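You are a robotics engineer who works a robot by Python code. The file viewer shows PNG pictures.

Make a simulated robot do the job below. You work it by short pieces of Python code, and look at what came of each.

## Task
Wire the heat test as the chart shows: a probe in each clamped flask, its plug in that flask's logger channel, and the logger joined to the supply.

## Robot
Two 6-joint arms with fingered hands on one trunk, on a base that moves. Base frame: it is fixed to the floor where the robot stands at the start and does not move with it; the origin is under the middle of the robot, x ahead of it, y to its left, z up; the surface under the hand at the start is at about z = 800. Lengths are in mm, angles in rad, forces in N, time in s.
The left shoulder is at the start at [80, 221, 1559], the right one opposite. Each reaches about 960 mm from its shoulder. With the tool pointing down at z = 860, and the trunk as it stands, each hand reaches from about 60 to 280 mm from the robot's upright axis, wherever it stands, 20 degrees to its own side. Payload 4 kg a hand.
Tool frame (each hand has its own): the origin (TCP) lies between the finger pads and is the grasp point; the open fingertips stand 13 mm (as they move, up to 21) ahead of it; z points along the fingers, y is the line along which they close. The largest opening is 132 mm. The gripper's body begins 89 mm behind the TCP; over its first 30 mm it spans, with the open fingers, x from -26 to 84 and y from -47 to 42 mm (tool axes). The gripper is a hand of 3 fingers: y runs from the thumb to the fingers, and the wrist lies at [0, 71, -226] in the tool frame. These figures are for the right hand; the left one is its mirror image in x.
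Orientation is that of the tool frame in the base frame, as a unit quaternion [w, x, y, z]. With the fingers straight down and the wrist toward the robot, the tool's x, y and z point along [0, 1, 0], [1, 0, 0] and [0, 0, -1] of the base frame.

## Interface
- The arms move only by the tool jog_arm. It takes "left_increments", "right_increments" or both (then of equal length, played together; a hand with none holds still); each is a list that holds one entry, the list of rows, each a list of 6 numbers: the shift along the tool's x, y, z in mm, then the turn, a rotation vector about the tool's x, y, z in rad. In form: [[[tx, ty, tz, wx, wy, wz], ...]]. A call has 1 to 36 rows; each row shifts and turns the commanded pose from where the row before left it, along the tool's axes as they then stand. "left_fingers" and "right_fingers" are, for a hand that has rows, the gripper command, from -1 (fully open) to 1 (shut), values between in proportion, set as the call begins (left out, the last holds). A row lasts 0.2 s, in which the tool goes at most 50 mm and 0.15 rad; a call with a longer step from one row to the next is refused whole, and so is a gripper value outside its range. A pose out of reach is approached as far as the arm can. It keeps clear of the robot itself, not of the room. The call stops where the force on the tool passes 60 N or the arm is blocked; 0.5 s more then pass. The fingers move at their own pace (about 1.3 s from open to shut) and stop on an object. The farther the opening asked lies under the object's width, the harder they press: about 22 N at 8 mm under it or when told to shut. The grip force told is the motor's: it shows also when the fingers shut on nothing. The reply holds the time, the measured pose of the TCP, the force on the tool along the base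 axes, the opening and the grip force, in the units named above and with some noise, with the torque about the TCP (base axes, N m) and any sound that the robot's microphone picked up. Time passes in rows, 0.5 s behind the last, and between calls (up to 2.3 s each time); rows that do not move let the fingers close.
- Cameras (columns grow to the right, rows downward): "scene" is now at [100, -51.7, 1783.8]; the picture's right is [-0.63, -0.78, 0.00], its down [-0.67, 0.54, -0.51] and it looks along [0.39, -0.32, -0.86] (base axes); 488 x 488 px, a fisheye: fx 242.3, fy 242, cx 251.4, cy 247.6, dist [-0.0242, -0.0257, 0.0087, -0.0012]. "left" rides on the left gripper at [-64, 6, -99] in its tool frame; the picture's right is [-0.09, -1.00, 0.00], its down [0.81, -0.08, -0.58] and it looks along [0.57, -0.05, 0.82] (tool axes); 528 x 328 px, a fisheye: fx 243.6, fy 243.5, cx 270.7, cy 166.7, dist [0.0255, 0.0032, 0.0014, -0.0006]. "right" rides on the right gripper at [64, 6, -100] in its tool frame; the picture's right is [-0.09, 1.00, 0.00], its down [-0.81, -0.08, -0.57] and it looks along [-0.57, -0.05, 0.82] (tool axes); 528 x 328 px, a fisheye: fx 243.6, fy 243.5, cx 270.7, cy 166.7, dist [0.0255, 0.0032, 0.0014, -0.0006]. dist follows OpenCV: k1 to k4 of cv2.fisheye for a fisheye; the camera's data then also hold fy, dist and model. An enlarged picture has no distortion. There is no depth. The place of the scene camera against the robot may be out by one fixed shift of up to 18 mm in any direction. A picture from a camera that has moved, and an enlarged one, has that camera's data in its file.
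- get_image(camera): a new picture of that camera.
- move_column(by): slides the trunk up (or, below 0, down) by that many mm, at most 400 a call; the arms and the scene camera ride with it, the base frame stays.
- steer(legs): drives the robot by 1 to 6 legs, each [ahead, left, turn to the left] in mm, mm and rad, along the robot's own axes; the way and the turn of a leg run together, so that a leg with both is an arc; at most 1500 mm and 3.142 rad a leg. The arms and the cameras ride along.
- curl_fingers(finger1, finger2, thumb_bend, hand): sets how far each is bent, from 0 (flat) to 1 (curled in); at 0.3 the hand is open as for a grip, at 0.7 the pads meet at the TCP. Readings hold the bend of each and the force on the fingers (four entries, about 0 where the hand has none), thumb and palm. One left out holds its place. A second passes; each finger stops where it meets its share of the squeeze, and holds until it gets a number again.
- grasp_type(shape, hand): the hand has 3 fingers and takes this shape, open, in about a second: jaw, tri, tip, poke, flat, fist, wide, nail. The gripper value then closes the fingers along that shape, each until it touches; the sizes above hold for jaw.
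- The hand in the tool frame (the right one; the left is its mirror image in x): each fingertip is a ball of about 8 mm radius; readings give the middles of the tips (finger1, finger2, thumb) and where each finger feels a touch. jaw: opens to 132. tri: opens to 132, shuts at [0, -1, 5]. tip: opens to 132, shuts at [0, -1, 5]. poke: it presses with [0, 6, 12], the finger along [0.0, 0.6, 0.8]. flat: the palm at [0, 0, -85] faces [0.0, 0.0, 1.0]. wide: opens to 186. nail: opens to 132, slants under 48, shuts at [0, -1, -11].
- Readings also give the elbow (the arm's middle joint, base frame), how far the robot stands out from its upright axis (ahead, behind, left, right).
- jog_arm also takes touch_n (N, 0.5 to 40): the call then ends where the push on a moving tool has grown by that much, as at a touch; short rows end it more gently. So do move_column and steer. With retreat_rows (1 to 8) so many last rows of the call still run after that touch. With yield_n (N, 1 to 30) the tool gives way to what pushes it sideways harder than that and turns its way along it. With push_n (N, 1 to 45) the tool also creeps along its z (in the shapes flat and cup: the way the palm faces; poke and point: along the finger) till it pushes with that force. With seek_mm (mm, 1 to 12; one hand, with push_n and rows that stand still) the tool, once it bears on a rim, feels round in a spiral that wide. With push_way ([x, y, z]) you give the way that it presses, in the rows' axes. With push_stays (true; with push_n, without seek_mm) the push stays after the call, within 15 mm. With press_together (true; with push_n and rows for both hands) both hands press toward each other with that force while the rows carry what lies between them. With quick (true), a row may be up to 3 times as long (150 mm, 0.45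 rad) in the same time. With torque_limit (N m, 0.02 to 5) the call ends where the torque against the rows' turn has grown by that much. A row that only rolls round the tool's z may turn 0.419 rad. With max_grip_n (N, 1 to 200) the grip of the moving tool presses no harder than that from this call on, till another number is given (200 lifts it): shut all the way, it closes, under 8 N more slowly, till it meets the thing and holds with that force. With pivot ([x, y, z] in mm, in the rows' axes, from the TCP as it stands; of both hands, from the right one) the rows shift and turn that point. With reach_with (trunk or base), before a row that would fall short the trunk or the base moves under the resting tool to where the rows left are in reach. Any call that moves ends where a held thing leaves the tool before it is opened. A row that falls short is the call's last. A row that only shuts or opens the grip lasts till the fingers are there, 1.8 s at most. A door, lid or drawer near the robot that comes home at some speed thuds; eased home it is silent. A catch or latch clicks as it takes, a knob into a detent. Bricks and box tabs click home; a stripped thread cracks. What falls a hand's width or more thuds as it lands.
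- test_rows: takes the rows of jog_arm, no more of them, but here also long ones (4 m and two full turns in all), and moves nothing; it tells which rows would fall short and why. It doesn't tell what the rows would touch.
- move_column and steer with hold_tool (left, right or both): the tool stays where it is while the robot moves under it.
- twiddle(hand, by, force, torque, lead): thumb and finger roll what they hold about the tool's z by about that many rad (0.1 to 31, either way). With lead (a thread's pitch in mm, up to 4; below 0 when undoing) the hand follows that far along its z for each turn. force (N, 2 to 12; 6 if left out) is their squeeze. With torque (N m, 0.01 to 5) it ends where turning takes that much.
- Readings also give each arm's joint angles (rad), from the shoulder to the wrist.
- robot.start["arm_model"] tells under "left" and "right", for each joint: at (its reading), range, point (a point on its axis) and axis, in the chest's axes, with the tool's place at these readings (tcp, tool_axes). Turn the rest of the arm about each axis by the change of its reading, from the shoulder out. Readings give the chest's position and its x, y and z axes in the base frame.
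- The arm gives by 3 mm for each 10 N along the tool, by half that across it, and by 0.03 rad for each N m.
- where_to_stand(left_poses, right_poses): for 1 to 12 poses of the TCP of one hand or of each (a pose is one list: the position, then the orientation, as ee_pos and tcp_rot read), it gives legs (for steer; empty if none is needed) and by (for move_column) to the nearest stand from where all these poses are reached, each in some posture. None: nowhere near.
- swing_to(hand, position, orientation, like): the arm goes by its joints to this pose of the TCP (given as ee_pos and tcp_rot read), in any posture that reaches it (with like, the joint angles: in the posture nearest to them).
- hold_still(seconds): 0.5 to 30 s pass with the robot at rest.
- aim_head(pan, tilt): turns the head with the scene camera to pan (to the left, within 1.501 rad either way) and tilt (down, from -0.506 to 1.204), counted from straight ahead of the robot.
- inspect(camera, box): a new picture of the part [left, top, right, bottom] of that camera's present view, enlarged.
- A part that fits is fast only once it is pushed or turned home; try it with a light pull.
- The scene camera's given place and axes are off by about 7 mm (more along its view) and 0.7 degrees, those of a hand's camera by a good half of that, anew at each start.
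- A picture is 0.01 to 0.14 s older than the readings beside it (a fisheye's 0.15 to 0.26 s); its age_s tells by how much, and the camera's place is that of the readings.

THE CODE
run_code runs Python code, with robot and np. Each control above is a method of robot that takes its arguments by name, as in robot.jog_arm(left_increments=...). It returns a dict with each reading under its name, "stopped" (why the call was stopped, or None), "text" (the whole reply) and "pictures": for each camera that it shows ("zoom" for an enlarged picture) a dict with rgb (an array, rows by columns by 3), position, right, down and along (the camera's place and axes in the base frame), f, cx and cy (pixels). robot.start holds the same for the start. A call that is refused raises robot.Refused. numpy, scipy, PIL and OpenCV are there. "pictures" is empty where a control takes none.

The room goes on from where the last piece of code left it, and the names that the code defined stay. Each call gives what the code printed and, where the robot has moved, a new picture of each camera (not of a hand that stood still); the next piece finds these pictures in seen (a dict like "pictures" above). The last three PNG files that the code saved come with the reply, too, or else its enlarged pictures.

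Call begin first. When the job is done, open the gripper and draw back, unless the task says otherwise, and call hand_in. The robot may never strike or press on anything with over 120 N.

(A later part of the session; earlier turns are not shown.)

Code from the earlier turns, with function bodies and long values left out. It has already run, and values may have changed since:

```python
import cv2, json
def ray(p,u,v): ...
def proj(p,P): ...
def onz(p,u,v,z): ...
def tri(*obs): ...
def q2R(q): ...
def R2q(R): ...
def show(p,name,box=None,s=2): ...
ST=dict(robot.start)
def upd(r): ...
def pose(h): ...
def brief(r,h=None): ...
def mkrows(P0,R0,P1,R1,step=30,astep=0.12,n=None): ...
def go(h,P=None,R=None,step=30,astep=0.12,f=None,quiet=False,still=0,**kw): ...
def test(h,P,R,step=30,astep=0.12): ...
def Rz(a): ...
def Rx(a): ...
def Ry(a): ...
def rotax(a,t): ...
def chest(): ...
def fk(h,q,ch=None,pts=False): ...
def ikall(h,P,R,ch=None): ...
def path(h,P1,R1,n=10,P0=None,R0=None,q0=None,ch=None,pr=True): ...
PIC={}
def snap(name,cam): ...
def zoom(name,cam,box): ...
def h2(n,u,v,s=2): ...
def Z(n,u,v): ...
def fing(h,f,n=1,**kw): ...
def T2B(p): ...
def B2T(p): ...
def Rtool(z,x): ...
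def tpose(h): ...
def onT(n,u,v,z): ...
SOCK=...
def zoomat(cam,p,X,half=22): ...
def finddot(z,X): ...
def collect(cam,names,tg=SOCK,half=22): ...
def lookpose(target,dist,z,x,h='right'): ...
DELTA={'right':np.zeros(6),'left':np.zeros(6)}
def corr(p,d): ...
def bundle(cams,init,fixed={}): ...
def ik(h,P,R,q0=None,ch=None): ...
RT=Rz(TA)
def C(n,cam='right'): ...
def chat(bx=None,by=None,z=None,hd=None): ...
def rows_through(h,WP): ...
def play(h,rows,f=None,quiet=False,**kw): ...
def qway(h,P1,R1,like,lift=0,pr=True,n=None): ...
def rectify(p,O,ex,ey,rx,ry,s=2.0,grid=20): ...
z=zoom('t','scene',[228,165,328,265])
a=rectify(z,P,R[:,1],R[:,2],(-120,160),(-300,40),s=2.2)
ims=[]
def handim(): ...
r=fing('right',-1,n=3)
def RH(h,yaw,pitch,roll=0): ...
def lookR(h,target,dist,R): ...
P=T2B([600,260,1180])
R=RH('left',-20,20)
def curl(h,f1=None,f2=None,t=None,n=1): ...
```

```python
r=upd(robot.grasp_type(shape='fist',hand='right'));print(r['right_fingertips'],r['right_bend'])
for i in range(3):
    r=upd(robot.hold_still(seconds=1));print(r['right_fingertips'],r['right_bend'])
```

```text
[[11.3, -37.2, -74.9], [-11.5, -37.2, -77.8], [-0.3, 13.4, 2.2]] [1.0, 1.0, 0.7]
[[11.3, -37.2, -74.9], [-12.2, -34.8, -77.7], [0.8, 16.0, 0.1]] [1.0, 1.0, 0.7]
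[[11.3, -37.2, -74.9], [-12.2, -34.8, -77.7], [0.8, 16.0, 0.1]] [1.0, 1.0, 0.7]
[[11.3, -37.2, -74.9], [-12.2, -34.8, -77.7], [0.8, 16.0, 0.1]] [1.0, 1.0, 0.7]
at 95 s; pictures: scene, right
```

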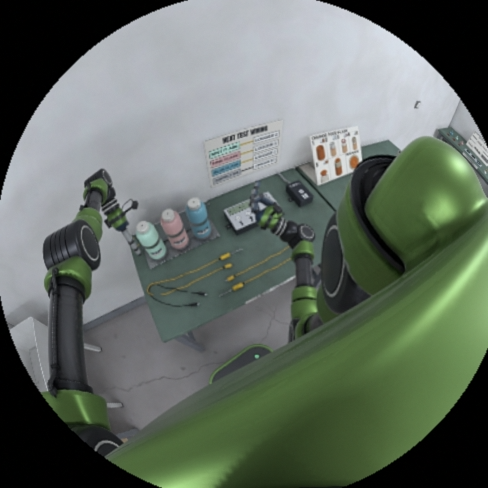

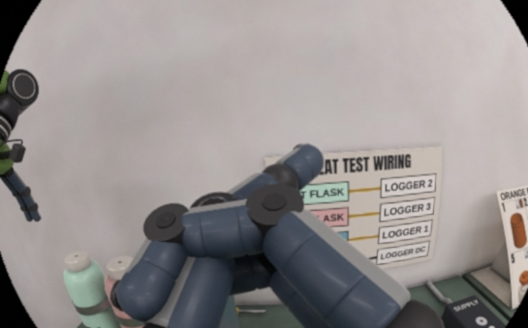

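```python
r=curl('right',t=0.3);r=curl('right',t=0.3);r=curl('right',t=0.1)
print(r['text'])
```

```text
{'thumb_bend': 0.3} [[12.1, -34.7, -75.6], [-12.2, -34.8, -77.7], [0.3, 2.4, 8.9]] [1.0, 1.0, 0.3] [0.1, 0.0, 0.1, 0.0, 0.0, 0.1]
{'thumb_bend': 0.3} [[12.1, -34.7, -75.6], [-12.2, -34.8, -77.7], [-0.1, 1.5, 9.8]] [1.0, 1.0, 0.3] [0.1, 0.0, 0.0, 0.0, 0.0, 0.1]
{'thumb_bend': 0.1} [[12.1, -34.7, -75.6], [-11.8, -35.3, -78.7], [1.1, -12.2, 14.2]] [1.0, 1.0, 0.1] [0.0, 0.0, 0.0, 0.1, 0.0, 0.1]
time_s: 98.6
left_ee_pos: [680.6, 32.4, 1135.9]
left_tcp_rot: [-0.001, 0.707, 0.707, 0.0]
left_ft_force: [1.1, 0.3, -0.2]
left_mean force: [0.11, 0.14, -0.18]
left_moment: [0.0, 0.01, -0.01]
left_finger_gap: 131.6
left_gripper_force: 0.1
left_shape: jaw
left_bend: [0.3, 0.3, 0.3]
left_finger forces: [0.0, 0.1, 0.0, 0.0, 0.0, 0.1]
left_fingertips: [[-11.9, 74.0, 4.5], [12.4, 73.8, 4.9], [0.1, -75.0, 4.0]]
left_joint angles: [-0.274, 1.243, 0.0, 0.112, 0.194, -2.023, 0.298]
left_elbow: [435.6, 123.3, 1475.8]
right_ee_pos: [526.0, -398.8, 1219.4]
right_tcp_rot: [0.077, 0.522, -0.045, 0.848]
right_ft_force: [-0.1, 0.0, -0.5]
right_mean force: [-0.03, 0.08, -0.26]
right_moment: [0.02, -0.02, -0.02]
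right_finger_gap: 78.9
right_gripper_force: 0.0
right_shape: fingers
right_bend: [1.0, 1.0, 0.1]
right_finger forces: [0.0, 0.0, 0.0, 0.1, 0.0, 0.1]
right_fingertips: [[12.1, -34.7, -75.6], [-11.8, -35.3, -78.7], [1.1, -12.2, 14.2]]
right_joint angles: [0.737, -0.166, 0.0, 1.662, 1.95, -1.358, -0.48]
right_elbow: [63.1, -205.0, 1184.1]
trunk travel left (down, up): [-812.0, 28.0]
robot x, y, heading: [-1.1, 1.7, 0.002]
stands out: [813.0, 290.0, 308.0, 496.0]
chest position: [5.3, -1.6, 1558.5]
chest axes: [[1.0, 0.0, -0.0028], [0.0, 1.0, 0.0009], [0.0028, -0.0009, 1.0]]
head pan, tilt: [-0.677, 1.035]
at 99 s; pictures: scene, right
```

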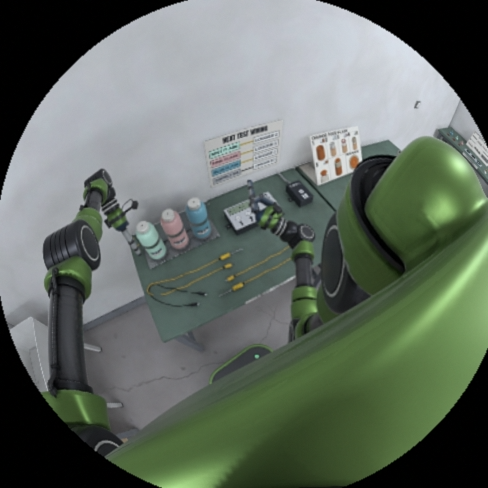

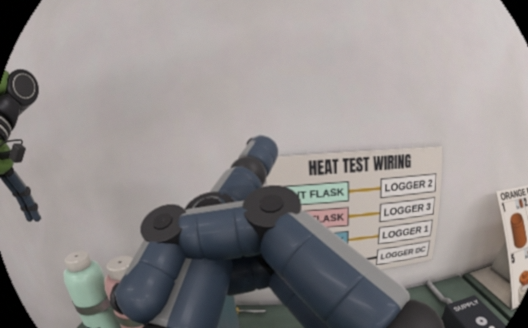

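```python
r=curl('right',t=0.0)
r=curl('right',f1=0.9,f2=0.9,t=0.0)
r=curl('right',f1=0.9,f2=0.9,t=0.0)
P,R=pose('right');show(handim(),'a.png',s=1.5)
```

```text
{'thumb_bend': 0.0} [[12.1, -37.1, -76.7], [-11.7, -33.7, -82.4], [0.8, -22.4, 14.8]] [1.0, 1.0, 0.03] [0.0, 0.1, 0.0, 0.0, 0.0, 0.0]
{'finger1': 0.9, 'finger2': 0.9, 'thumb_bend': 0.0} [[11.9, -47.7, -65.3], [-12.1, -44.1, -72.3], [0.1, -17.1, 14.7]] [1.0, 1.0, 0.0] [0.2, 0.0, 0.0, 0.1, 0.1, 0.0]
{'finger1': 0.9, 'finger2': 0.9, 'thumb_bend': 0.0} [[11.9, -47.7, -65.3], [-12.2, -44.3, -71.0], [-0.5, -16.3, 15.0]] [1.0, 1.0, 0.02] [0.1, 0.0, 0.1, 0.0, 0.0, 0.0]
at 102 s; pictures: scene, right, a.png
```

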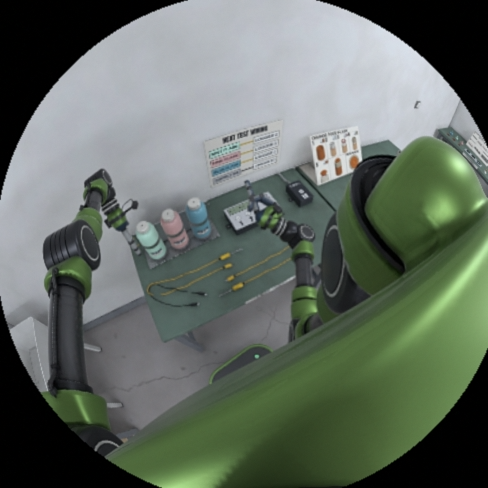

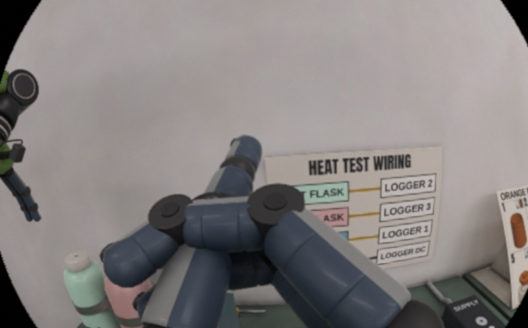

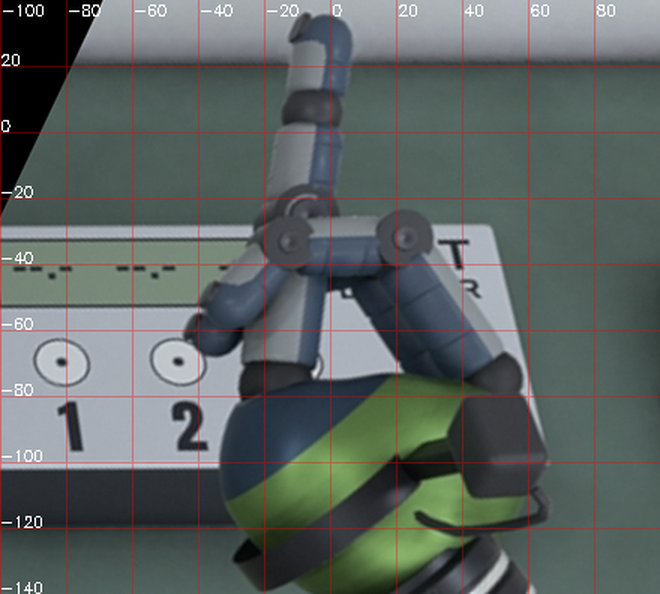

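```python
r=upd(robot.grasp_type(shape='wide',hand='right'));print(r['right_fingertips'],r['right_bend'])
for i in range(6):
    r=upd(robot.hold_still(seconds=2));print(r['right_fingertips'],r['right_bend'],r['right_finger_gap'])
show(handim(),'a.png',s=1.5)
```

```text
[[11.8, -59.8, -41.7], [-12.3, -59.8, -41.2], [0.3, -20.0, 12.5]] [1.0, 1.0, 0.23]
[[11.8, -59.5, -43.5], [-12.3, -59.8, -41.2], [0.3, -20.0, 12.5]] [1.0, 1.0, 0.23] 0.0
[[12.5, -61.2, -43.2], [-12.3, -59.8, -41.2], [0.1, -21.1, 14.8]] [1.0, 1.0, 0.23] 0.0
[[11.8, -61.1, -42.0], [-11.4, -60.7, -41.4], [0.1, -21.1, 14.8]] [1.0, 1.0, 0.23] 0.0
[[11.8, -61.1, -42.0], [-11.8, -60.9, -42.9], [0.1, -22.3, 14.9]] [1.0, 1.0, 0.23] 0.0
[[12.0, -61.2, -42.6], [-11.8, -60.9, -42.9], [0.5, -23.0, 14.4]] [1.0, 1.0, 0.22] 0.0
[[12.0, -61.2, -42.6], [-11.8, -60.9, -42.9], [0.5, -23.0, 14.4]] [1.0, 1.0, 0.22] 0.0
at 116 s; pictures: scene, right, a.png
```

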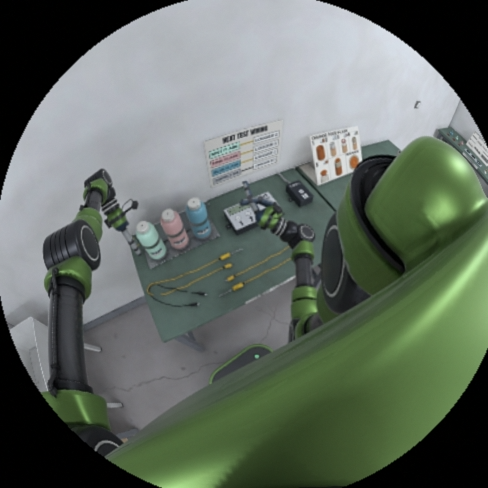

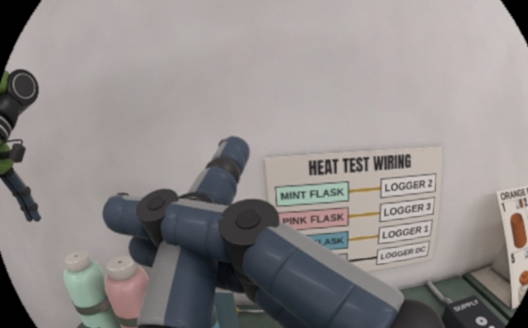

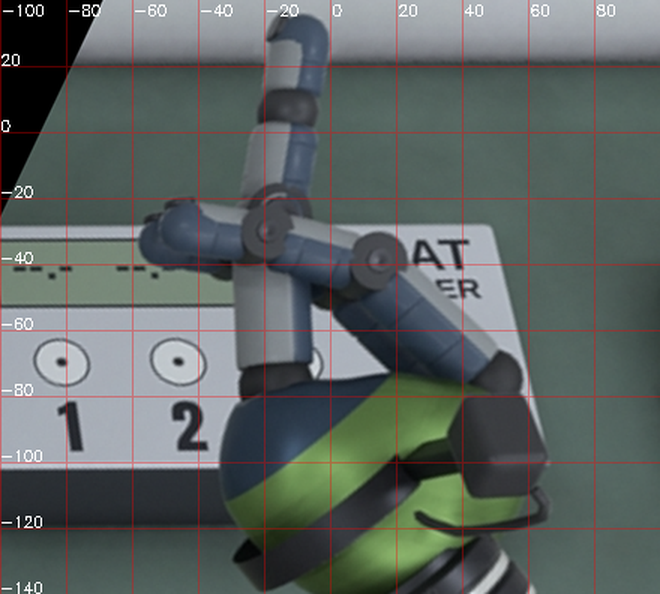

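```python
def shape(h,s,wait=1,n=1):
    r=upd(robot.grasp_type(shape=s,hand=h));print(s,r[h+'_fingertips'],r[h+'_bend'])
    for i in range(n):
        r=upd(robot.hold_still(seconds=wait));print('   ',r[h+'_fingertips'],r[h+'_bend'],r[h+'_finger_gap'],r[h+'_gripper_force'])
    return r
shape('right','poke',2,3)
show(handim(),'a.png',s=1.5)
```

```text
poke [[11.6, -17.2, -41.3], [-12.4, -16.5, -41.0], [-0.1, 38.1, -16.9]] [0.96, 0.96, 0.7]
    [[12.2, -15.5, -40.5], [-11.5, -15.6, -40.3], [0.2, 38.6, -18.0]] [0.96, 0.96, 0.7] 0.0 0.1
    [[12.2, -15.5, -40.5], [-11.5, -15.6, -40.3], [0.2, 38.6, -18.0]] [0.96, 0.96, 0.7] 0.0 0.1
    [[12.2, -15.5, -40.5], [-11.5, -15.6, -40.3], [0.2, 38.6, -18.0]] [0.96, 0.96, 0.7] 0.0 0.0
at 126 s; pictures: scene, a.png
```

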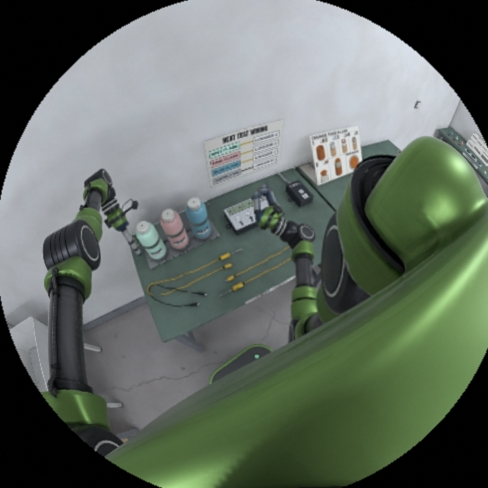

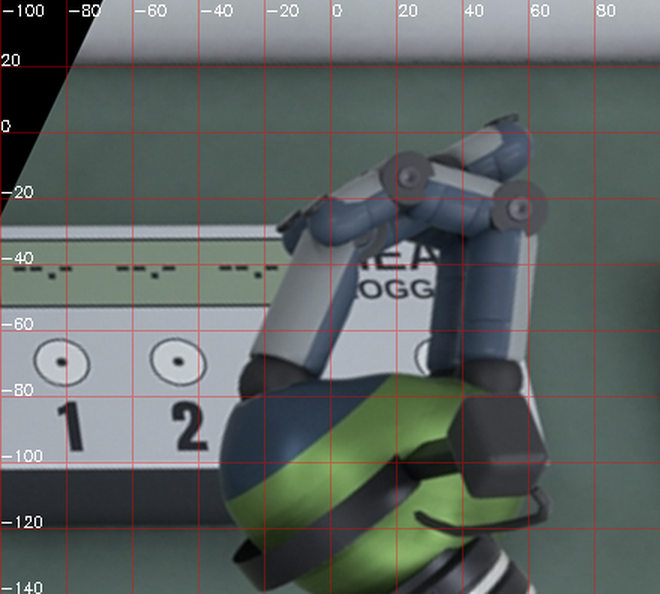

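```python
curl('right',t=0.0);r=upd(robot.hold_still(seconds=2));print(r['right_fingertips'],r['right_bend'])
show(handim(),'a.png',s=1.5)
```

```text
{'thumb_bend': 0.0} [[12.1, -10.4, -43.8], [-12.3, -9.0, -44.3], [0.1, 41.8, -14.3]] [0.95, 0.96, 0.3] [0.0, 0.0, 0.1, 0.0, 0.0, 0.0]
[[11.7, -9.3, -43.6], [-12.3, -9.0, -44.3], [0.1, 41.8, -14.3]] [0.95, 0.96, 0.27]
at 129 s; pictures: scene, right, a.png
```

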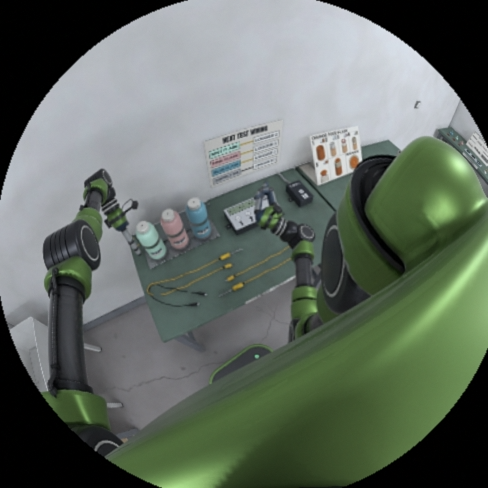

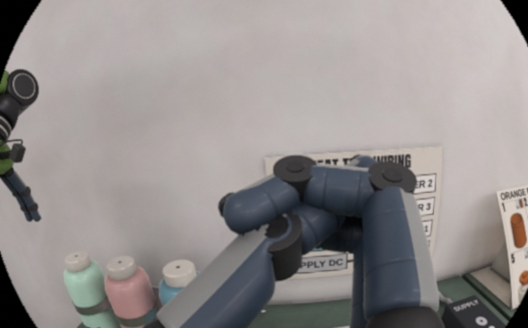

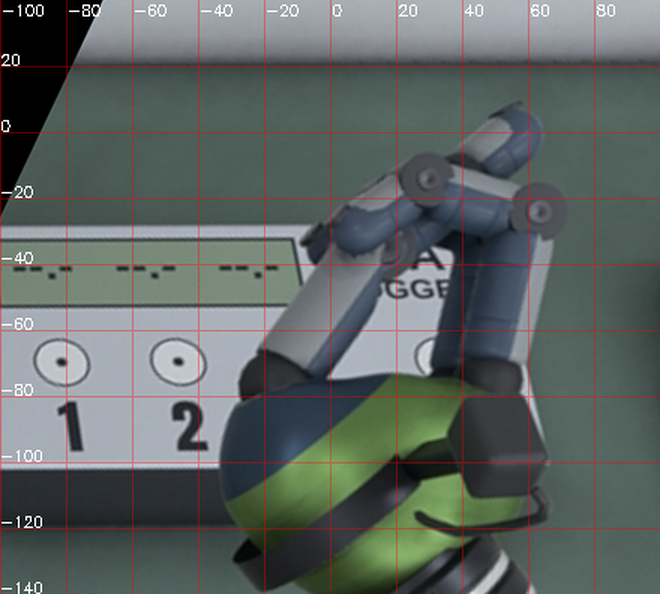

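```python
ims=[]
curl('right',t=1.0,n=2);ims.append(handim())
curl('right',f1=0.3,f2=0.3,n=1);r=upd(robot.hold_still(seconds=2));print(r['right_fingertips'],r['right_bend']);ims.append(handim())
show(np.hstack(ims),'a.png',s=1.3)
```

```text
{'thumb_bend': 1.0} [[11.5, -10.0, -42.8], [-12.3, -9.0, -44.3], [-0.4, 43.9, -18.1]] [0.95, 0.95, 0.7] [0.0, 0.1, 0.0, 0.0, 0.0, 0.1]
{'finger1': 0.3, 'finger2': 0.3} [[11.7, -21.5, -37.4], [-12.0, -20.7, -37.1], [-0.5, 35.7, -17.1]] [0.96, 0.96, 0.7] [0.0, 0.1, 0.0, 0.1, 0.0, 0.1]
[[11.8, -33.9, -29.9], [-12.0, -33.5, -30.8], [0.1, 26.7, -20.1]] [0.96, 0.96, 0.89]
at 134 s; pictures: scene, a.png
```

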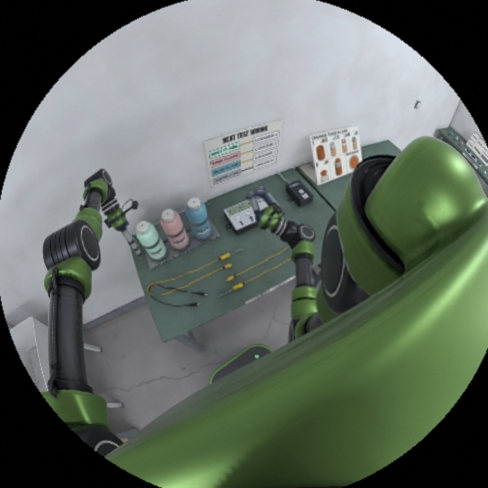

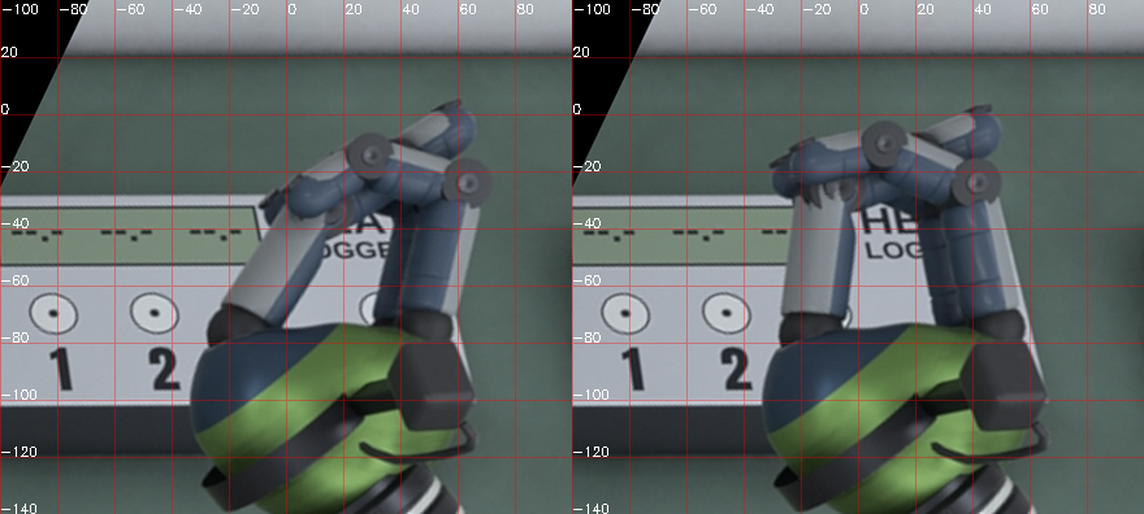

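```python
ims=[]
for s in('poke','flat','poke','flat','poke','flat'):
    shape('right',s,1.5,1);ims.append(handim())
show(np.vstack([np.hstack(ims[:3]),np.hstack(ims[3:])]),'a.png',s=1)
```

```text
poke [[11.9, -15.0, -44.2], [-11.9, -15.2, -43.2], [0.6, 38.3, -19.0]] [0.97, 0.97, 0.7]
    [[11.9, -15.0, -44.2], [-11.9, -15.2, -43.2], [0.6, 38.3, -19.0]] [0.97, 0.97, 0.7] 0.0 0.0
flat [[12.7, -10.6, 6.4], [-12.1, -9.4, 6.8], [-0.8, 27.8, -2.8]] [0.76, 0.75, 0.08]
    [[12.5, -12.1, 5.5], [-12.1, -8.3, 9.0], [0.3, 29.3, -2.7]] [0.76, 0.74, 0.03] 126.1 0.1
poke [[12.5, -14.6, -36.7], [-12.0, -14.6, -36.0], [-0.4, 39.6, -18.1]] [0.93, 0.93, 0.7]
    [[11.9, -11.5, -35.5], [-12.1, -12.0, -35.6], [0.2, 40.4, -20.0]] [0.92, 0.92, 0.7] 0.2 0.1
flat [[12.5, -4.8, 8.5], [-12.1, -5.3, 9.2], [0.0, 32.0, -4.7]] [0.73, 0.73, 0.09]
    [[11.4, -6.6, 9.1], [-11.8, -3.7, 10.8], [0.0, 32.0, -4.7]] [0.73, 0.71, 0.0] 126.1 0.1
poke [[12.8, -7.8, -36.6], [-12.0, -11.1, -34.7], [0.5, 39.7, -20.9]] [0.91, 0.92, 0.7]
    [[12.8, -7.8, -36.6], [-11.9, -9.4, -36.2], [0.5, 40.2, -21.5]] [0.91, 0.91, 0.7] 0.0 0.1
flat [[12.0, 0.3, 11.0], [-12.3, -1.0, 9.5], [0.2, 32.6, -5.3]] [0.71, 0.71, 0.15]
    [[12.0, 0.3, 11.0], [-11.9, -1.1, 11.6], [0.2, 32.6, -5.3]] [0.71, 0.71, 0.08] 125.8 0.2
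at 148 s; pictures: scene, right, a.png
```

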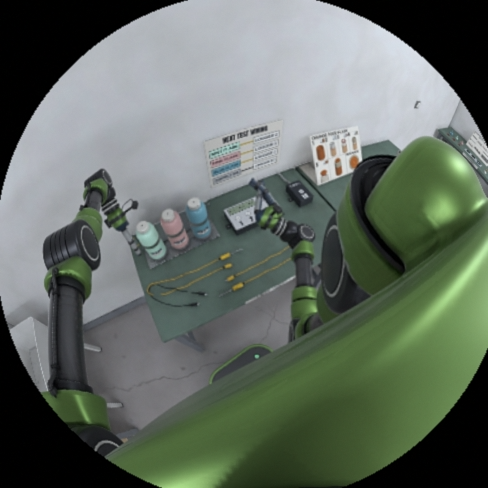

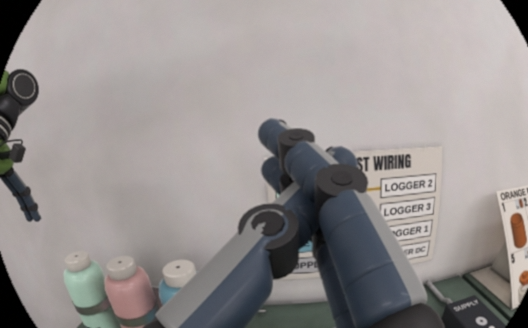

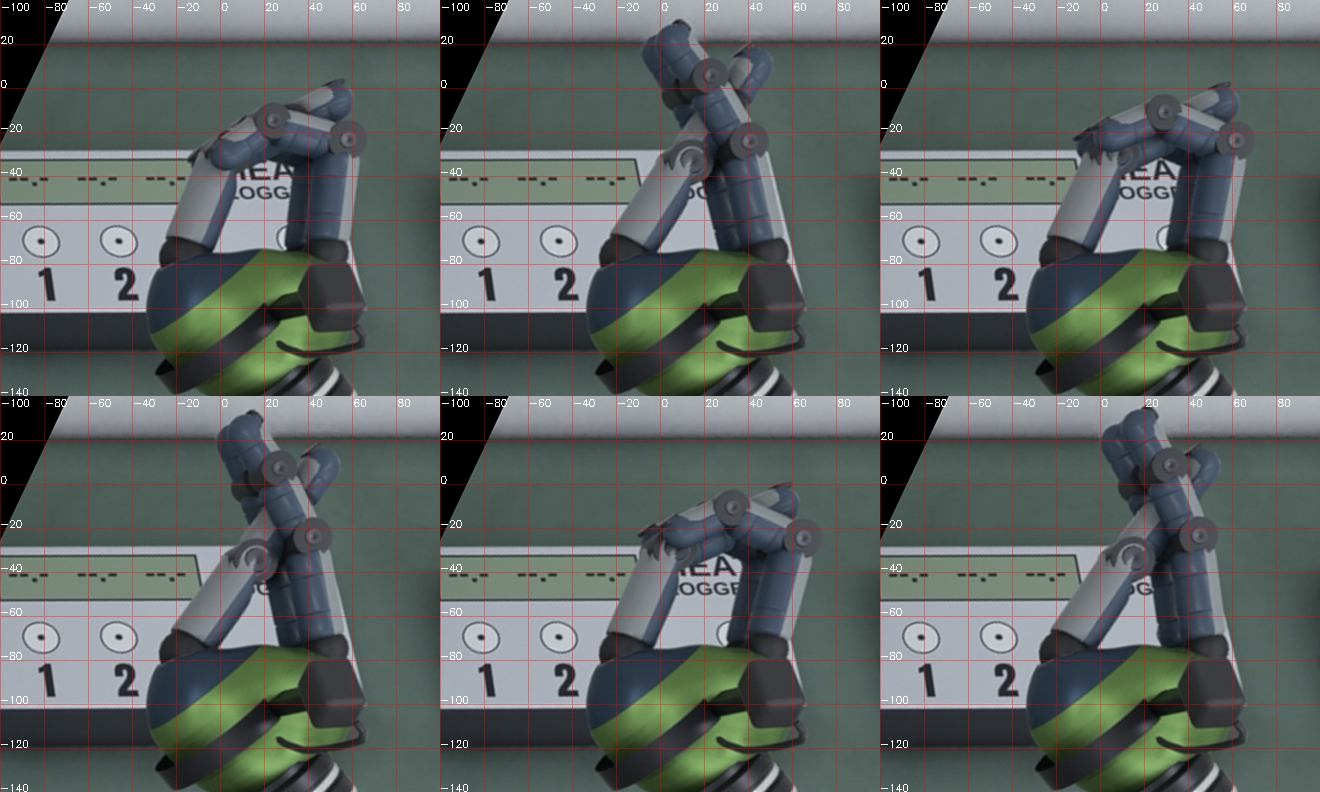

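```python
for i in range(10):
    r=upd(robot.grasp_type(shape='poke',hand='right'));a=r['right_fingertips']
    r=upd(robot.grasp_type(shape='flat',hand='right'));r=upd(robot.hold_still(seconds=0.5));b=r['right_fingertips']
    print(i,[x[1:] for x in a],[x[1:] for x in b])
    if b[2][1]<b[0][1]-10 and b[2][1]<b[1][1]-10:print('free');break
show(handim(),'a.png',s=1.3)
```

```text
0 [[-8.3, -34.3], [-7.4, -34.8], [40.0, -21.8]] [[1.8, 12.1], [3.4, 13.8], [31.6, -4.4]]
1 [[-6.3, -34.5], [-6.0, -34.1], [39.8, -23.1]] [[8.6, 14.1], [5.1, 12.7], [32.0, -5.3]]
2 [[-1.1, -32.5], [-0.6, -31.7], [40.1, -23.3]] [[15.1, 14.9], [15.2, 14.6], [33.9, -6.5]]
3 [[2.4, -28.4], [2.2, -27.9], [36.9, -23.5]] [[15.2, 15.1], [15.6, 14.6], [33.9, -4.9]]
4 [[3.4, -29.0], [2.9, -28.5], [38.7, -22.9]] [[14.3, 14.1], [14.6, 15.3], [32.6, -4.9]]
5 [[2.3, -28.4], [1.9, -27.9], [37.4, -23.2]] [[14.1, 14.3], [14.2, 15.0], [31.9, -5.1]]
6 [[3.1, -29.0], [2.9, -28.1], [38.1, -22.3]] [[15.0, 15.4], [14.7, 14.5], [33.2, -3.6]]
7 [[2.0, -28.7], [3.0, -28.6], [38.2, -22.2]] [[14.5, 15.4], [17.0, 16.1], [32.8, -5.9]]
8 [[3.2, -27.7], [2.1, -28.8], [37.7, -23.4]] [[16.0, 15.2], [14.8, 13.8], [33.7, -5.1]]
9 [[2.6, -27.4], [2.1, -28.0], [38.0, -21.7]] [[15.1, 16.1], [13.8, 15.3], [33.2, -5.1]]
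at 172 s; pictures: scene, right, a.png
```

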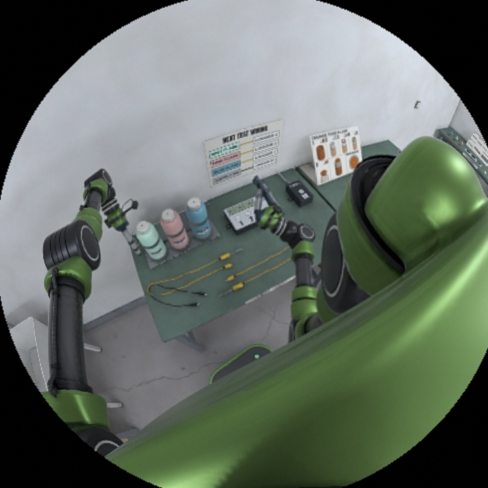

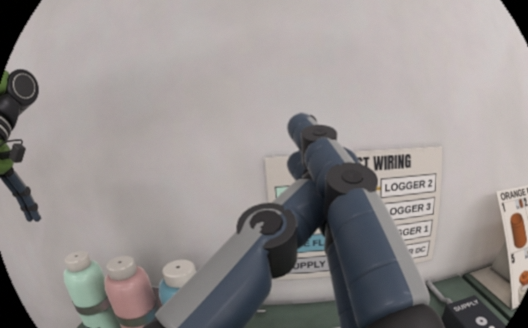

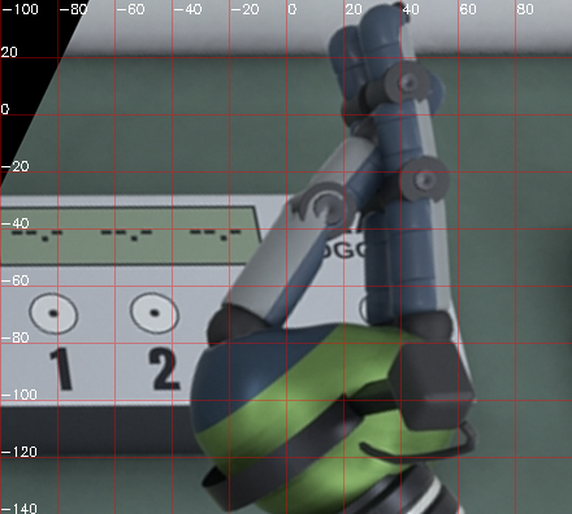

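```python
r=shape('right','wide',2,3)
show(handim(),'a.png',s=1.3)
```

```text
wide [[12.4, 98.1, -8.7], [-12.0, 93.6, -5.1], [-0.4, -90.6, -4.8]] [0.06, 0.12, 0.2]
    [[12.2, 101.7, -12.1], [-11.5, 100.6, -11.4], [0.4, -102.6, -14.8]] [0.02, 0.04, 0.18] 185.1 0.1
    [[12.2, 101.7, -12.1], [-11.5, 100.6, -11.4], [0.4, -102.6, -14.8]] [0.02, 0.04, 0.18] 185.1 0.1
    [[12.2, 101.7, -12.1], [-11.5, 100.6, -11.4], [0.4, -102.6, -14.8]] [0.02, 0.04, 0.18] 185.1 0.0
at 179 s; pictures: scene, right, a.png
```

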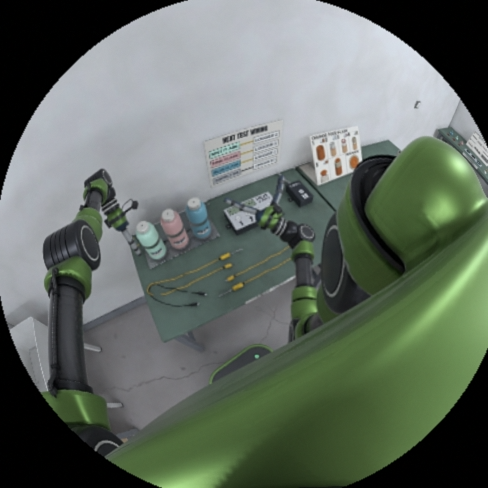

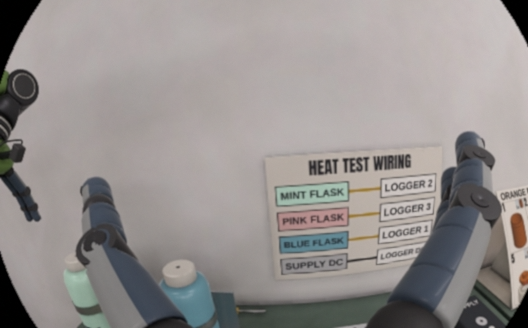

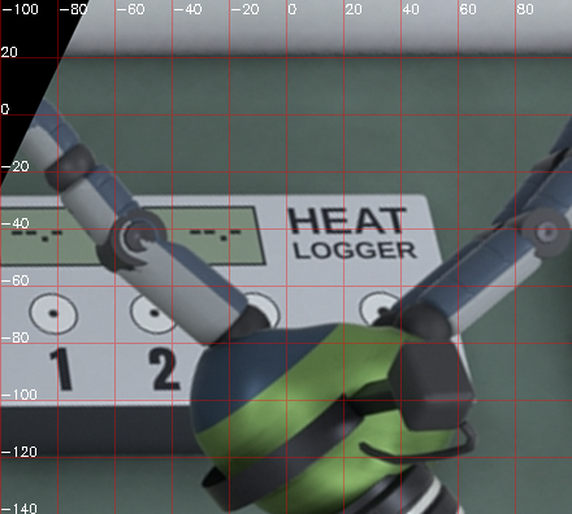

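```python
r=shape('right','jaw',0.5,1);r=fing('right',0.8);print(r['right_fingertips']);r=fing('right',-1);print(r['right_fingertips'])
X,e=tri((corr(PIC['r1'],DELTA['right']),347.75,268.25),(corr(PIC['r2'],DELTA['right']),492.25,239.75));print(B2T(X),e)
SOCK['blue']=X;SOCK['pink']=X+T2B([0,118,0]);SOCK['mint']=X+T2B([0,236,0])
vs=[([786,-100,1040],300,RH('right',20,15)),([786,-40,1040],250,RH('right',35,25)),([786,-60,1040],330,RH('right',0,20))]
q=None;P0,R0=pose('right');VS=[]
for t,d,R in vs:
    P=lookR('right',t,d,R);q,w,m=path('right',P,R,P0=P0,R0=R0,q0=q,pr=False);print(B2T(P),q,round(w,1),round(m,2),fk('right',q,pts=True)[2][-2]@RT);P0,R0=P,R;VS.append((P,R))
```

```text
jaw [[12.3, 76.0, 4.8], [-11.9, 75.4, 4.1], [0.0, -76.2, 4.0]] [0.29, 0.29, 0.28]
    [[12.3, 74.5, 5.2], [-12.0, 75.0, 5.6], [0.5, -74.4, 4.3]] [0.3, 0.3, 0.28] 131.8 0.0
[[11.8, 12.7, 5.1], [-12.0, 13.2, 5.3], [-0.4, -12.7, 2.9]]
[[12.3, 73.8, 4.3], [-11.4, 73.6, 4.5], [0.0, -74.5, 4.5]]
[ 786.022 -123.599 1035.236] [0.36, 0.36]
[ 671.79  -154.339 1168.982] [ 0.414  0.016  0.     1.791  1.308 -1.364  0.461] 0.0 0.64 [ 491.145 -295.294 1227.413]
[ 730.49   -89.855 1147.361] [ 0.299  0.302  0.     1.468  1.23  -1.553  0.509] 0.0 0.45 [ 603.503 -265.042 1242.751]
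[ 653.187  -73.8   1202.846] [-0.007 -0.101  0.     2.071  0.728 -0.854  1.112] 0.0 0.49 [ 441.122 -144.453 1280.021]
at 184 s; pictures: scene, right
```

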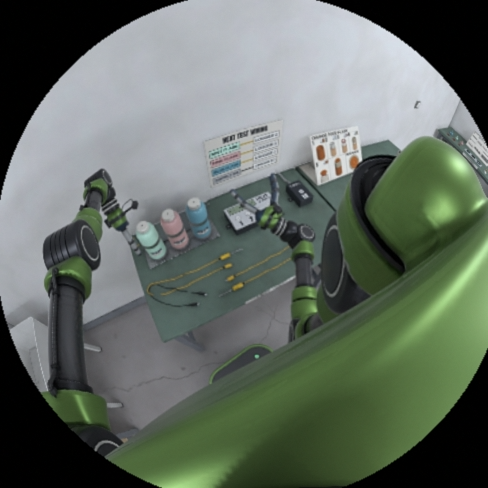

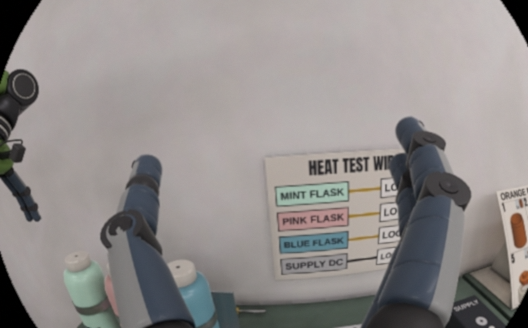

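```python
R=RH('left',-35,20);P=T2B([640,300,1200])
print(ikall('left',P,R))
WP=qway('left',P,R,[0.3,0.1,0,1.7,1.3,-1.5,0.5])
```

```text
[(array([ 0.315,  0.421,  0.   ,  1.39 , -1.777,  1.877, -2.737]), 0.12967299441685065), (array([ 0.314,  0.421,  0.   ,  1.39 ,  1.364, -1.878,  0.404]), 0.12938449720113043)]
   2 tcp [ 682.  165. 1117.] wrist [ 727.  220. 1344.] z [ 0.09 -0.15 -0.98]
   4 tcp [ 696.  183. 1107.] wrist [ 713.  277. 1325.] z [ 0.19 -0.28 -0.94]
   6 tcp [ 702.  205. 1107.] wrist [ 689.  331. 1308.] z [ 0.32 -0.39 -0.86]
   8 tcp [ 701.  229. 1118.] wrist [ 655.  379. 1295.] z [ 0.44 -0.47 -0.76]
   10 tcp [ 691.  254. 1137.] wrist [ 612.  421. 1285.] z [ 0.57 -0.52 -0.64]
   12 tcp [ 671.  278. 1165.] wrist [ 562.  455. 1279.] z [ 0.68 -0.54 -0.5 ]
   14 tcp [ 640.  300. 1200.] wrist [ 507.  480. 1277.] z [ 0.77 -0.54 -0.34]
at 184 s; pictures: none, as the robot has not moved
```

```python
R=RH('left',-25,20);P=T2B([630,250,1200])
WP=qway('left',P,R,[0.3,0.1,0,1.7,1.3,-1.5,0.5],lift=10,pr=False)
r=play('left',rows_through('left',WP),f=0.3)
r=fing('left',-1)
FL=['blue','pink','mint']
for P,R in VS:
    r=go('right',P,R,quiet=True);r=upd(robot.hold_still(seconds=1.0));print(B2T(r['right_ee_pos']),r['stopped'])
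    collect('right',FL+['ch1','ch2','ch3','dc'])
```

```text
['left hand out of reach, approached as far as the arm can: row 4 (row 4: joint 3 at its end (1 is at the shoulder); short by 8.0 mm and 0.105 rad)']
left t 185.5 pos [714.3, 39.2, 1108.7] q [0.108, 0.639, 0.761, -0.03] F [0.3, -0.4, 0.5] M [0.01, 0.0, 0.01] gap 51.3 grip 9.4 J [-0.187, 1.239, 0.0, 0.035, 0.368, -1.789, 0.271]
   T [ 696.556  163.006 1108.7  ]
[ 670.876 -154.011 1170.2  ] None
[('blue', np.float64(6.0), np.float64(6.1)), ('pink', np.float64(4.9), np.float64(6.1)), ('mint', np.float64(4.4), np.float64(6.4)), ('dc', np.float64(1.4), np.float64(10.2))]
[ 730.5    -86.902 1147.9  ] None
[('blue', np.float64(6.3), np.float64(6.5)), ('pink', np.float64(5.3), np.float64(6.0)), ('mint', np.float64(4.8), np.float64(6.1))]
[ 655.31   -76.335 1199.7  ] None
[('blue', np.float64(6.7), np.float64(6.2)), ('pink', np.float64(5.2), np.float64(6.2)), ('dc', np.float64(3.4), np.float64(8.6))]
at 196 s; pictures: scene, right, left, 294_zoom.png, 295_zoom.png, 296_zoom.png
```

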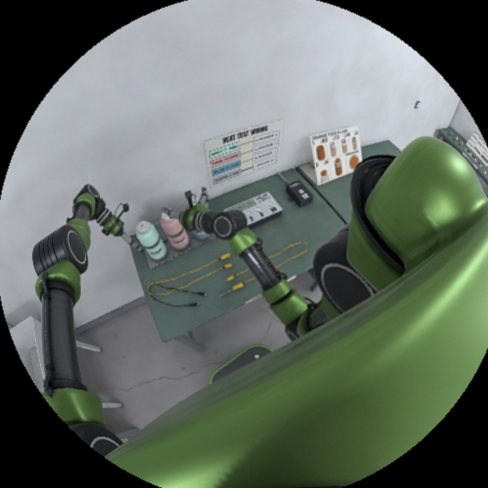

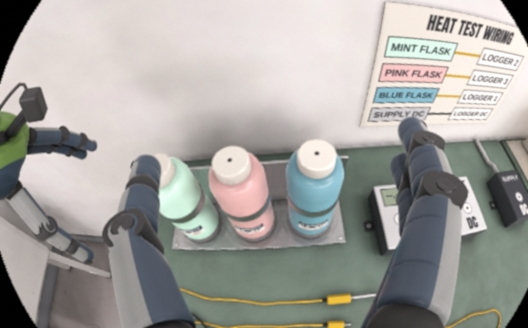

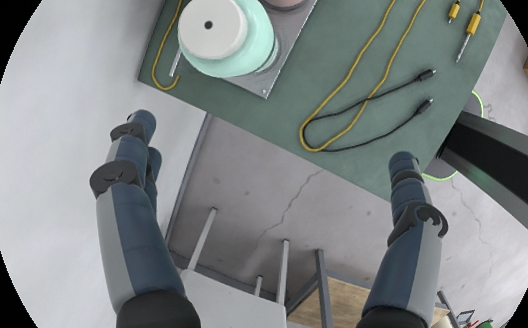

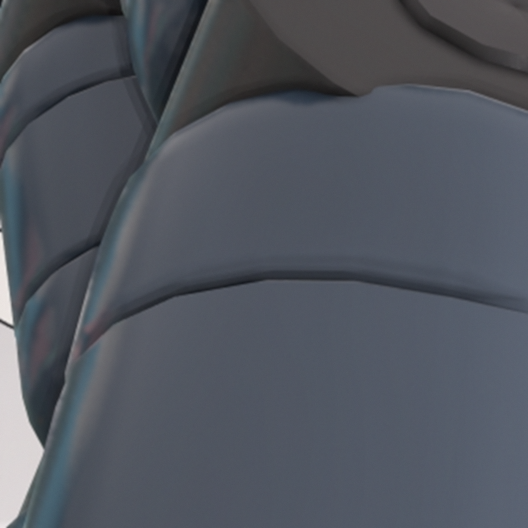

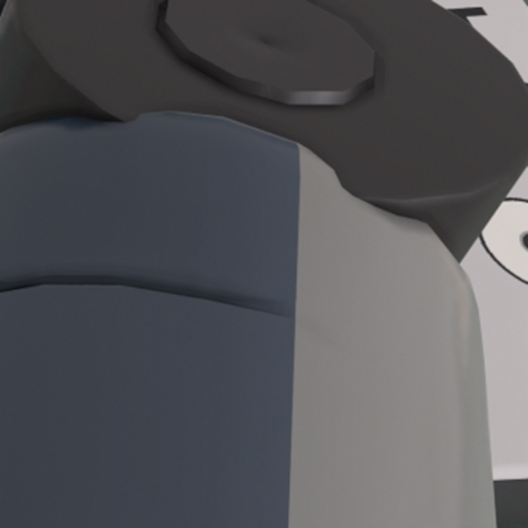

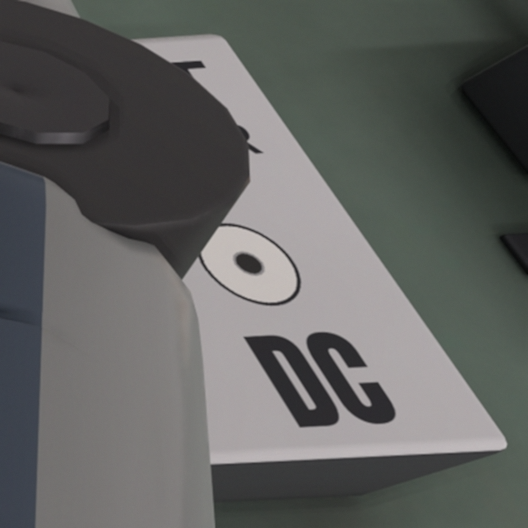

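```python
class Halt(Exception):pass
def chk(r,h):
    if r['stopped'] or 'out of reach' in r['text']:
        brief(r,h);raise Halt([l for l in r['text'].split('\n') if 'reach' in l or 'stop' in l.lower()])
    return r
def mv(h,PT=None,R=None,step=30,astep=0.12,f=None,pr=True,**kw):
    P0,R0=pose(h);P=P0 if PT is None else T2B(PT);R=R0 if R is None else R
    rows=mkrows(P0,R0,P,R,step,astep)
    if len(rows)<=36:
        t=robot.test_rows(**{h+'_increments':[rows]})['text']
        if 'every row is in reach' not in t: raise Halt(t)
    for i in range(0,len(rows),36):
        a={h+'_increments':[rows[i:i+36]]}
        if f is not None:a[h+'_fingers']=f
        r=chk(upd(robot.jog_arm(**a,**kw)),h)
    if pr:st(h)
    return r
def st(h):
    print(h,'T',B2T(ST[h+'_ee_pos']).round(1),'F',B2T(ST[h+'_ft_force']).round(1),'gap',ST[h+'_finger_gap'],'grip',ST[h+'_gripper_force'],'J',ST[h+'_joint angles'],'ch',ST['chest position'][2],'t',ST['time_s'])
def mvq(h,PT,R,like,lift=0,f=None,pr=False):
    WP=qway(h,T2B(PT),R,like,lift=lift,pr=pr);r=play(h,rows_through(h,WP),f=f,quiet=True);chk(r,h);st(h);return r
R=RH('left',-25,20);P=T2B([630,250,1200])
print(path('left',P,R))
print(test('left',P,R)['text'])
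```

```text
1 [-0.144  0.961  0.     0.606  0.495 -2.007  0.39 ] 7.0 0.0
2 [-0.102  0.815  0.     0.874  0.614 -2.007  0.46 ] 15.6 0.0
3 [-0.059  0.688  0.     1.108  0.723 -2.007  0.523] 12.8 0.0
4 [-0.015  0.617  0.     1.238  0.817 -2.007  0.558] 4.8 0.0
5 [ 0.028  0.555  0.     1.337  0.906 -1.982  0.582] 0.0 0.03
6 [ 0.069  0.487  0.     1.425  0.992 -1.924  0.595] 0.0 0.08
7 [ 0.108  0.422  0.     1.5    1.074 -1.858  0.599] 0.0 0.15
8 [ 0.144  0.36   0.     1.562  1.153 -1.787  0.592] 0.0 0.22
9 [ 0.177  0.3    0.     1.612  1.232 -1.711  0.576] 0.0 0.3
10 [ 0.205  0.242  0.     1.653  1.311 -1.632  0.551] 0.0 0.38
(array([ 0.205,  0.242,  0.   ,  1.653,  1.311, -1.632,  0.551]), 15.63333911552545, 4.440892098500626e-16)
left hand would fall short: row 1, 2, 3, 4, 5, 6, 7, 8, 9, 10, 11 (row 1: joint 3 at its end (1 is at the shoulder); short by 13.0 mm and 0.105 rad; another posture of the arm reaches the last pose; with reach_with the robot looks for a place from which the rows are in reach)
left fingertips at the last pose, as now bent (base frame): [[711.0, 191.0, 1210.0], [704.0, 196.0, 1188.0], [620.0, 71.0, 1200.0]]
at 196 s; pictures: scene
```

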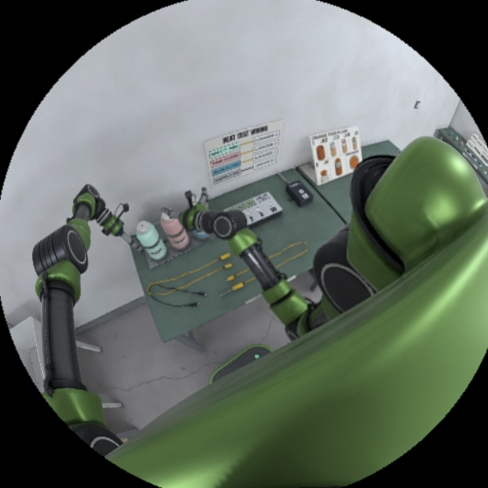

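```python
P0,R0=pose('left')
for d,rot in [([-20,0,10],0),([-30,10,10],-10),([-10,20,20],-10),([0,0,20],-15),([0,30,30],-20),([-20,40,0],-20)]:
    R=RT@Ry(rot)@RT.T@R0;P=P0+T2B(d)
    print(d,rot,path('left',P,R,n=3,pr=False),test('left',P,R)['text'][:150])
```

```text
[-20, 0, 10] 0 (array([-0.187,  1.073,  0.   ,  0.396,  0.397, -2.007,  0.356]), 10.896048665732561, 7.549516567451064e-15) left hand would fall short: row 1 (row 1: joint 3 at its end (1 is at the shoulder); short by 22.0 mm and 0.0 rad; no clear posture reaches the last p
[-30, 10, 10] -10 (array([-0.174,  0.72 ,  0.   ,  1.038,  0.422, -2.007,  0.403]), 29.332307056679337, 4.440892098500626e-16) left hand would fall short: row 1, 2 (row 1: joint 3 at its end (1 is at the shoulder); short by 17.0 mm and 0.087 rad; no clear posture reaches the l
[-10, 20, 20] -10 (array([-0.157,  0.858,  0.   ,  0.828,  0.401, -2.007,  0.352]), 22.21945411414689, 4.440892098500626e-16) left hand would fall short: row 1, 2 (row 1: joint 3 at its end (1 is at the shoulder); short by 15.0 mm and 0.087 rad; no clear posture reaches the l
[0, 0, 20] -15 (array([-0.188,  0.764,  0.   ,  1.022,  0.403, -2.007,  0.378]), 8.096824638672965, 4.440892098500626e-16) left hand would fall short: row 1, 2, 3 (row 1: joint 3 at its end (1 is at the shoulder); short by 7.0 mm and 0.087 rad; no clear posture reaches the
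[0, 30, 30] -20 (array([-0.139,  0.694,  0.   ,  1.167,  0.392, -2.007,  0.323]), 12.038962466505938, 4.440892098500626e-16) left hand would fall short: row 1, 2, 3 (row 1: joint 3 at its end (1 is at the shoulder); short by 14.0 mm and 0.105 rad; no clear posture reaches th
[-20, 40, 0] -20 (array([-0.121,  0.62 ,  0.   ,  1.219,  0.383, -2.007,  0.293]), 10.4709711663583, 4.440892098500626e-16) left hand would fall short: row 1, 2, 3 (row 1: joint 3 at its end (1 is at the shoulder); short by 15.0 mm and 0.105 rad; no clear posture reaches th
at 196 s; pictures: scene
```

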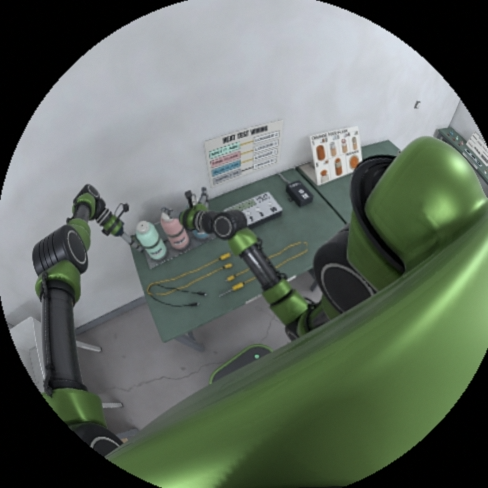

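```python
R=RH('left',-25,20);P=T2B([630,280,1200]);q1,e,m=ik('left',P,R,[0.205,0.242,0,1.653,1.311,-1.632,0.551]);print(q1,e)
qway('left',P,R,q1)
r=upd(robot.swing_to(hand='left',position=[float(x) for x in P],orientation=R2q(R),like=[float(x) for x in q1]));brief(r,'left')
```

```text
[ 0.264  0.274  0.     1.609  1.327 -1.682  0.525] 1.5660446261140042e-13
   2 tcp [ 716.  177. 1096.] wrist [ 717.  260. 1319.] z [ 0.25 -0.23 -0.94]
   4 tcp [ 730.  192. 1090.] wrist [ 706.  295. 1303.] z [ 0.35 -0.28 -0.89]
   6 tcp [ 736.  209. 1090.] wrist [ 686.  328. 1289.] z [ 0.44 -0.33 -0.84]
   8 tcp [ 735.  226. 1096.] wrist [ 659.  358. 1279.] z [ 0.53 -0.36 -0.77]
   10 tcp [ 725.  243. 1109.] wrist [ 626.  384. 1272.] z [ 0.62 -0.38 -0.69]
   12 tcp [ 707.  258. 1128.] wrist [ 586.  405. 1269.] z [ 0.7  -0.39 -0.6 ]
   14 tcp [ 682.  270. 1152.] wrist [ 542.  421. 1269.] z [ 0.77 -0.4  -0.5 ]
   16 tcp [ 649.  278. 1183.] wrist [ 493.  431. 1273.] z [ 0.83 -0.4  -0.4 ]
   17 tcp [ 630.  280. 1200.] wrist [ 468.  434. 1277.] z [ 0.85 -0.4  -0.34]
left t 199.0 pos [669.4, 166.8, 1199.1] q [0.547, 0.247, 0.781, -0.173] F [0.6, -0.5, 0.0] M [-0.01, -0.03, -0.02] gap 132.3 grip 0.0 J [0.269, 0.264, 0.0, 1.62, 1.33, -1.686, 0.522]
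at 199 s; pictures: scene, left
```

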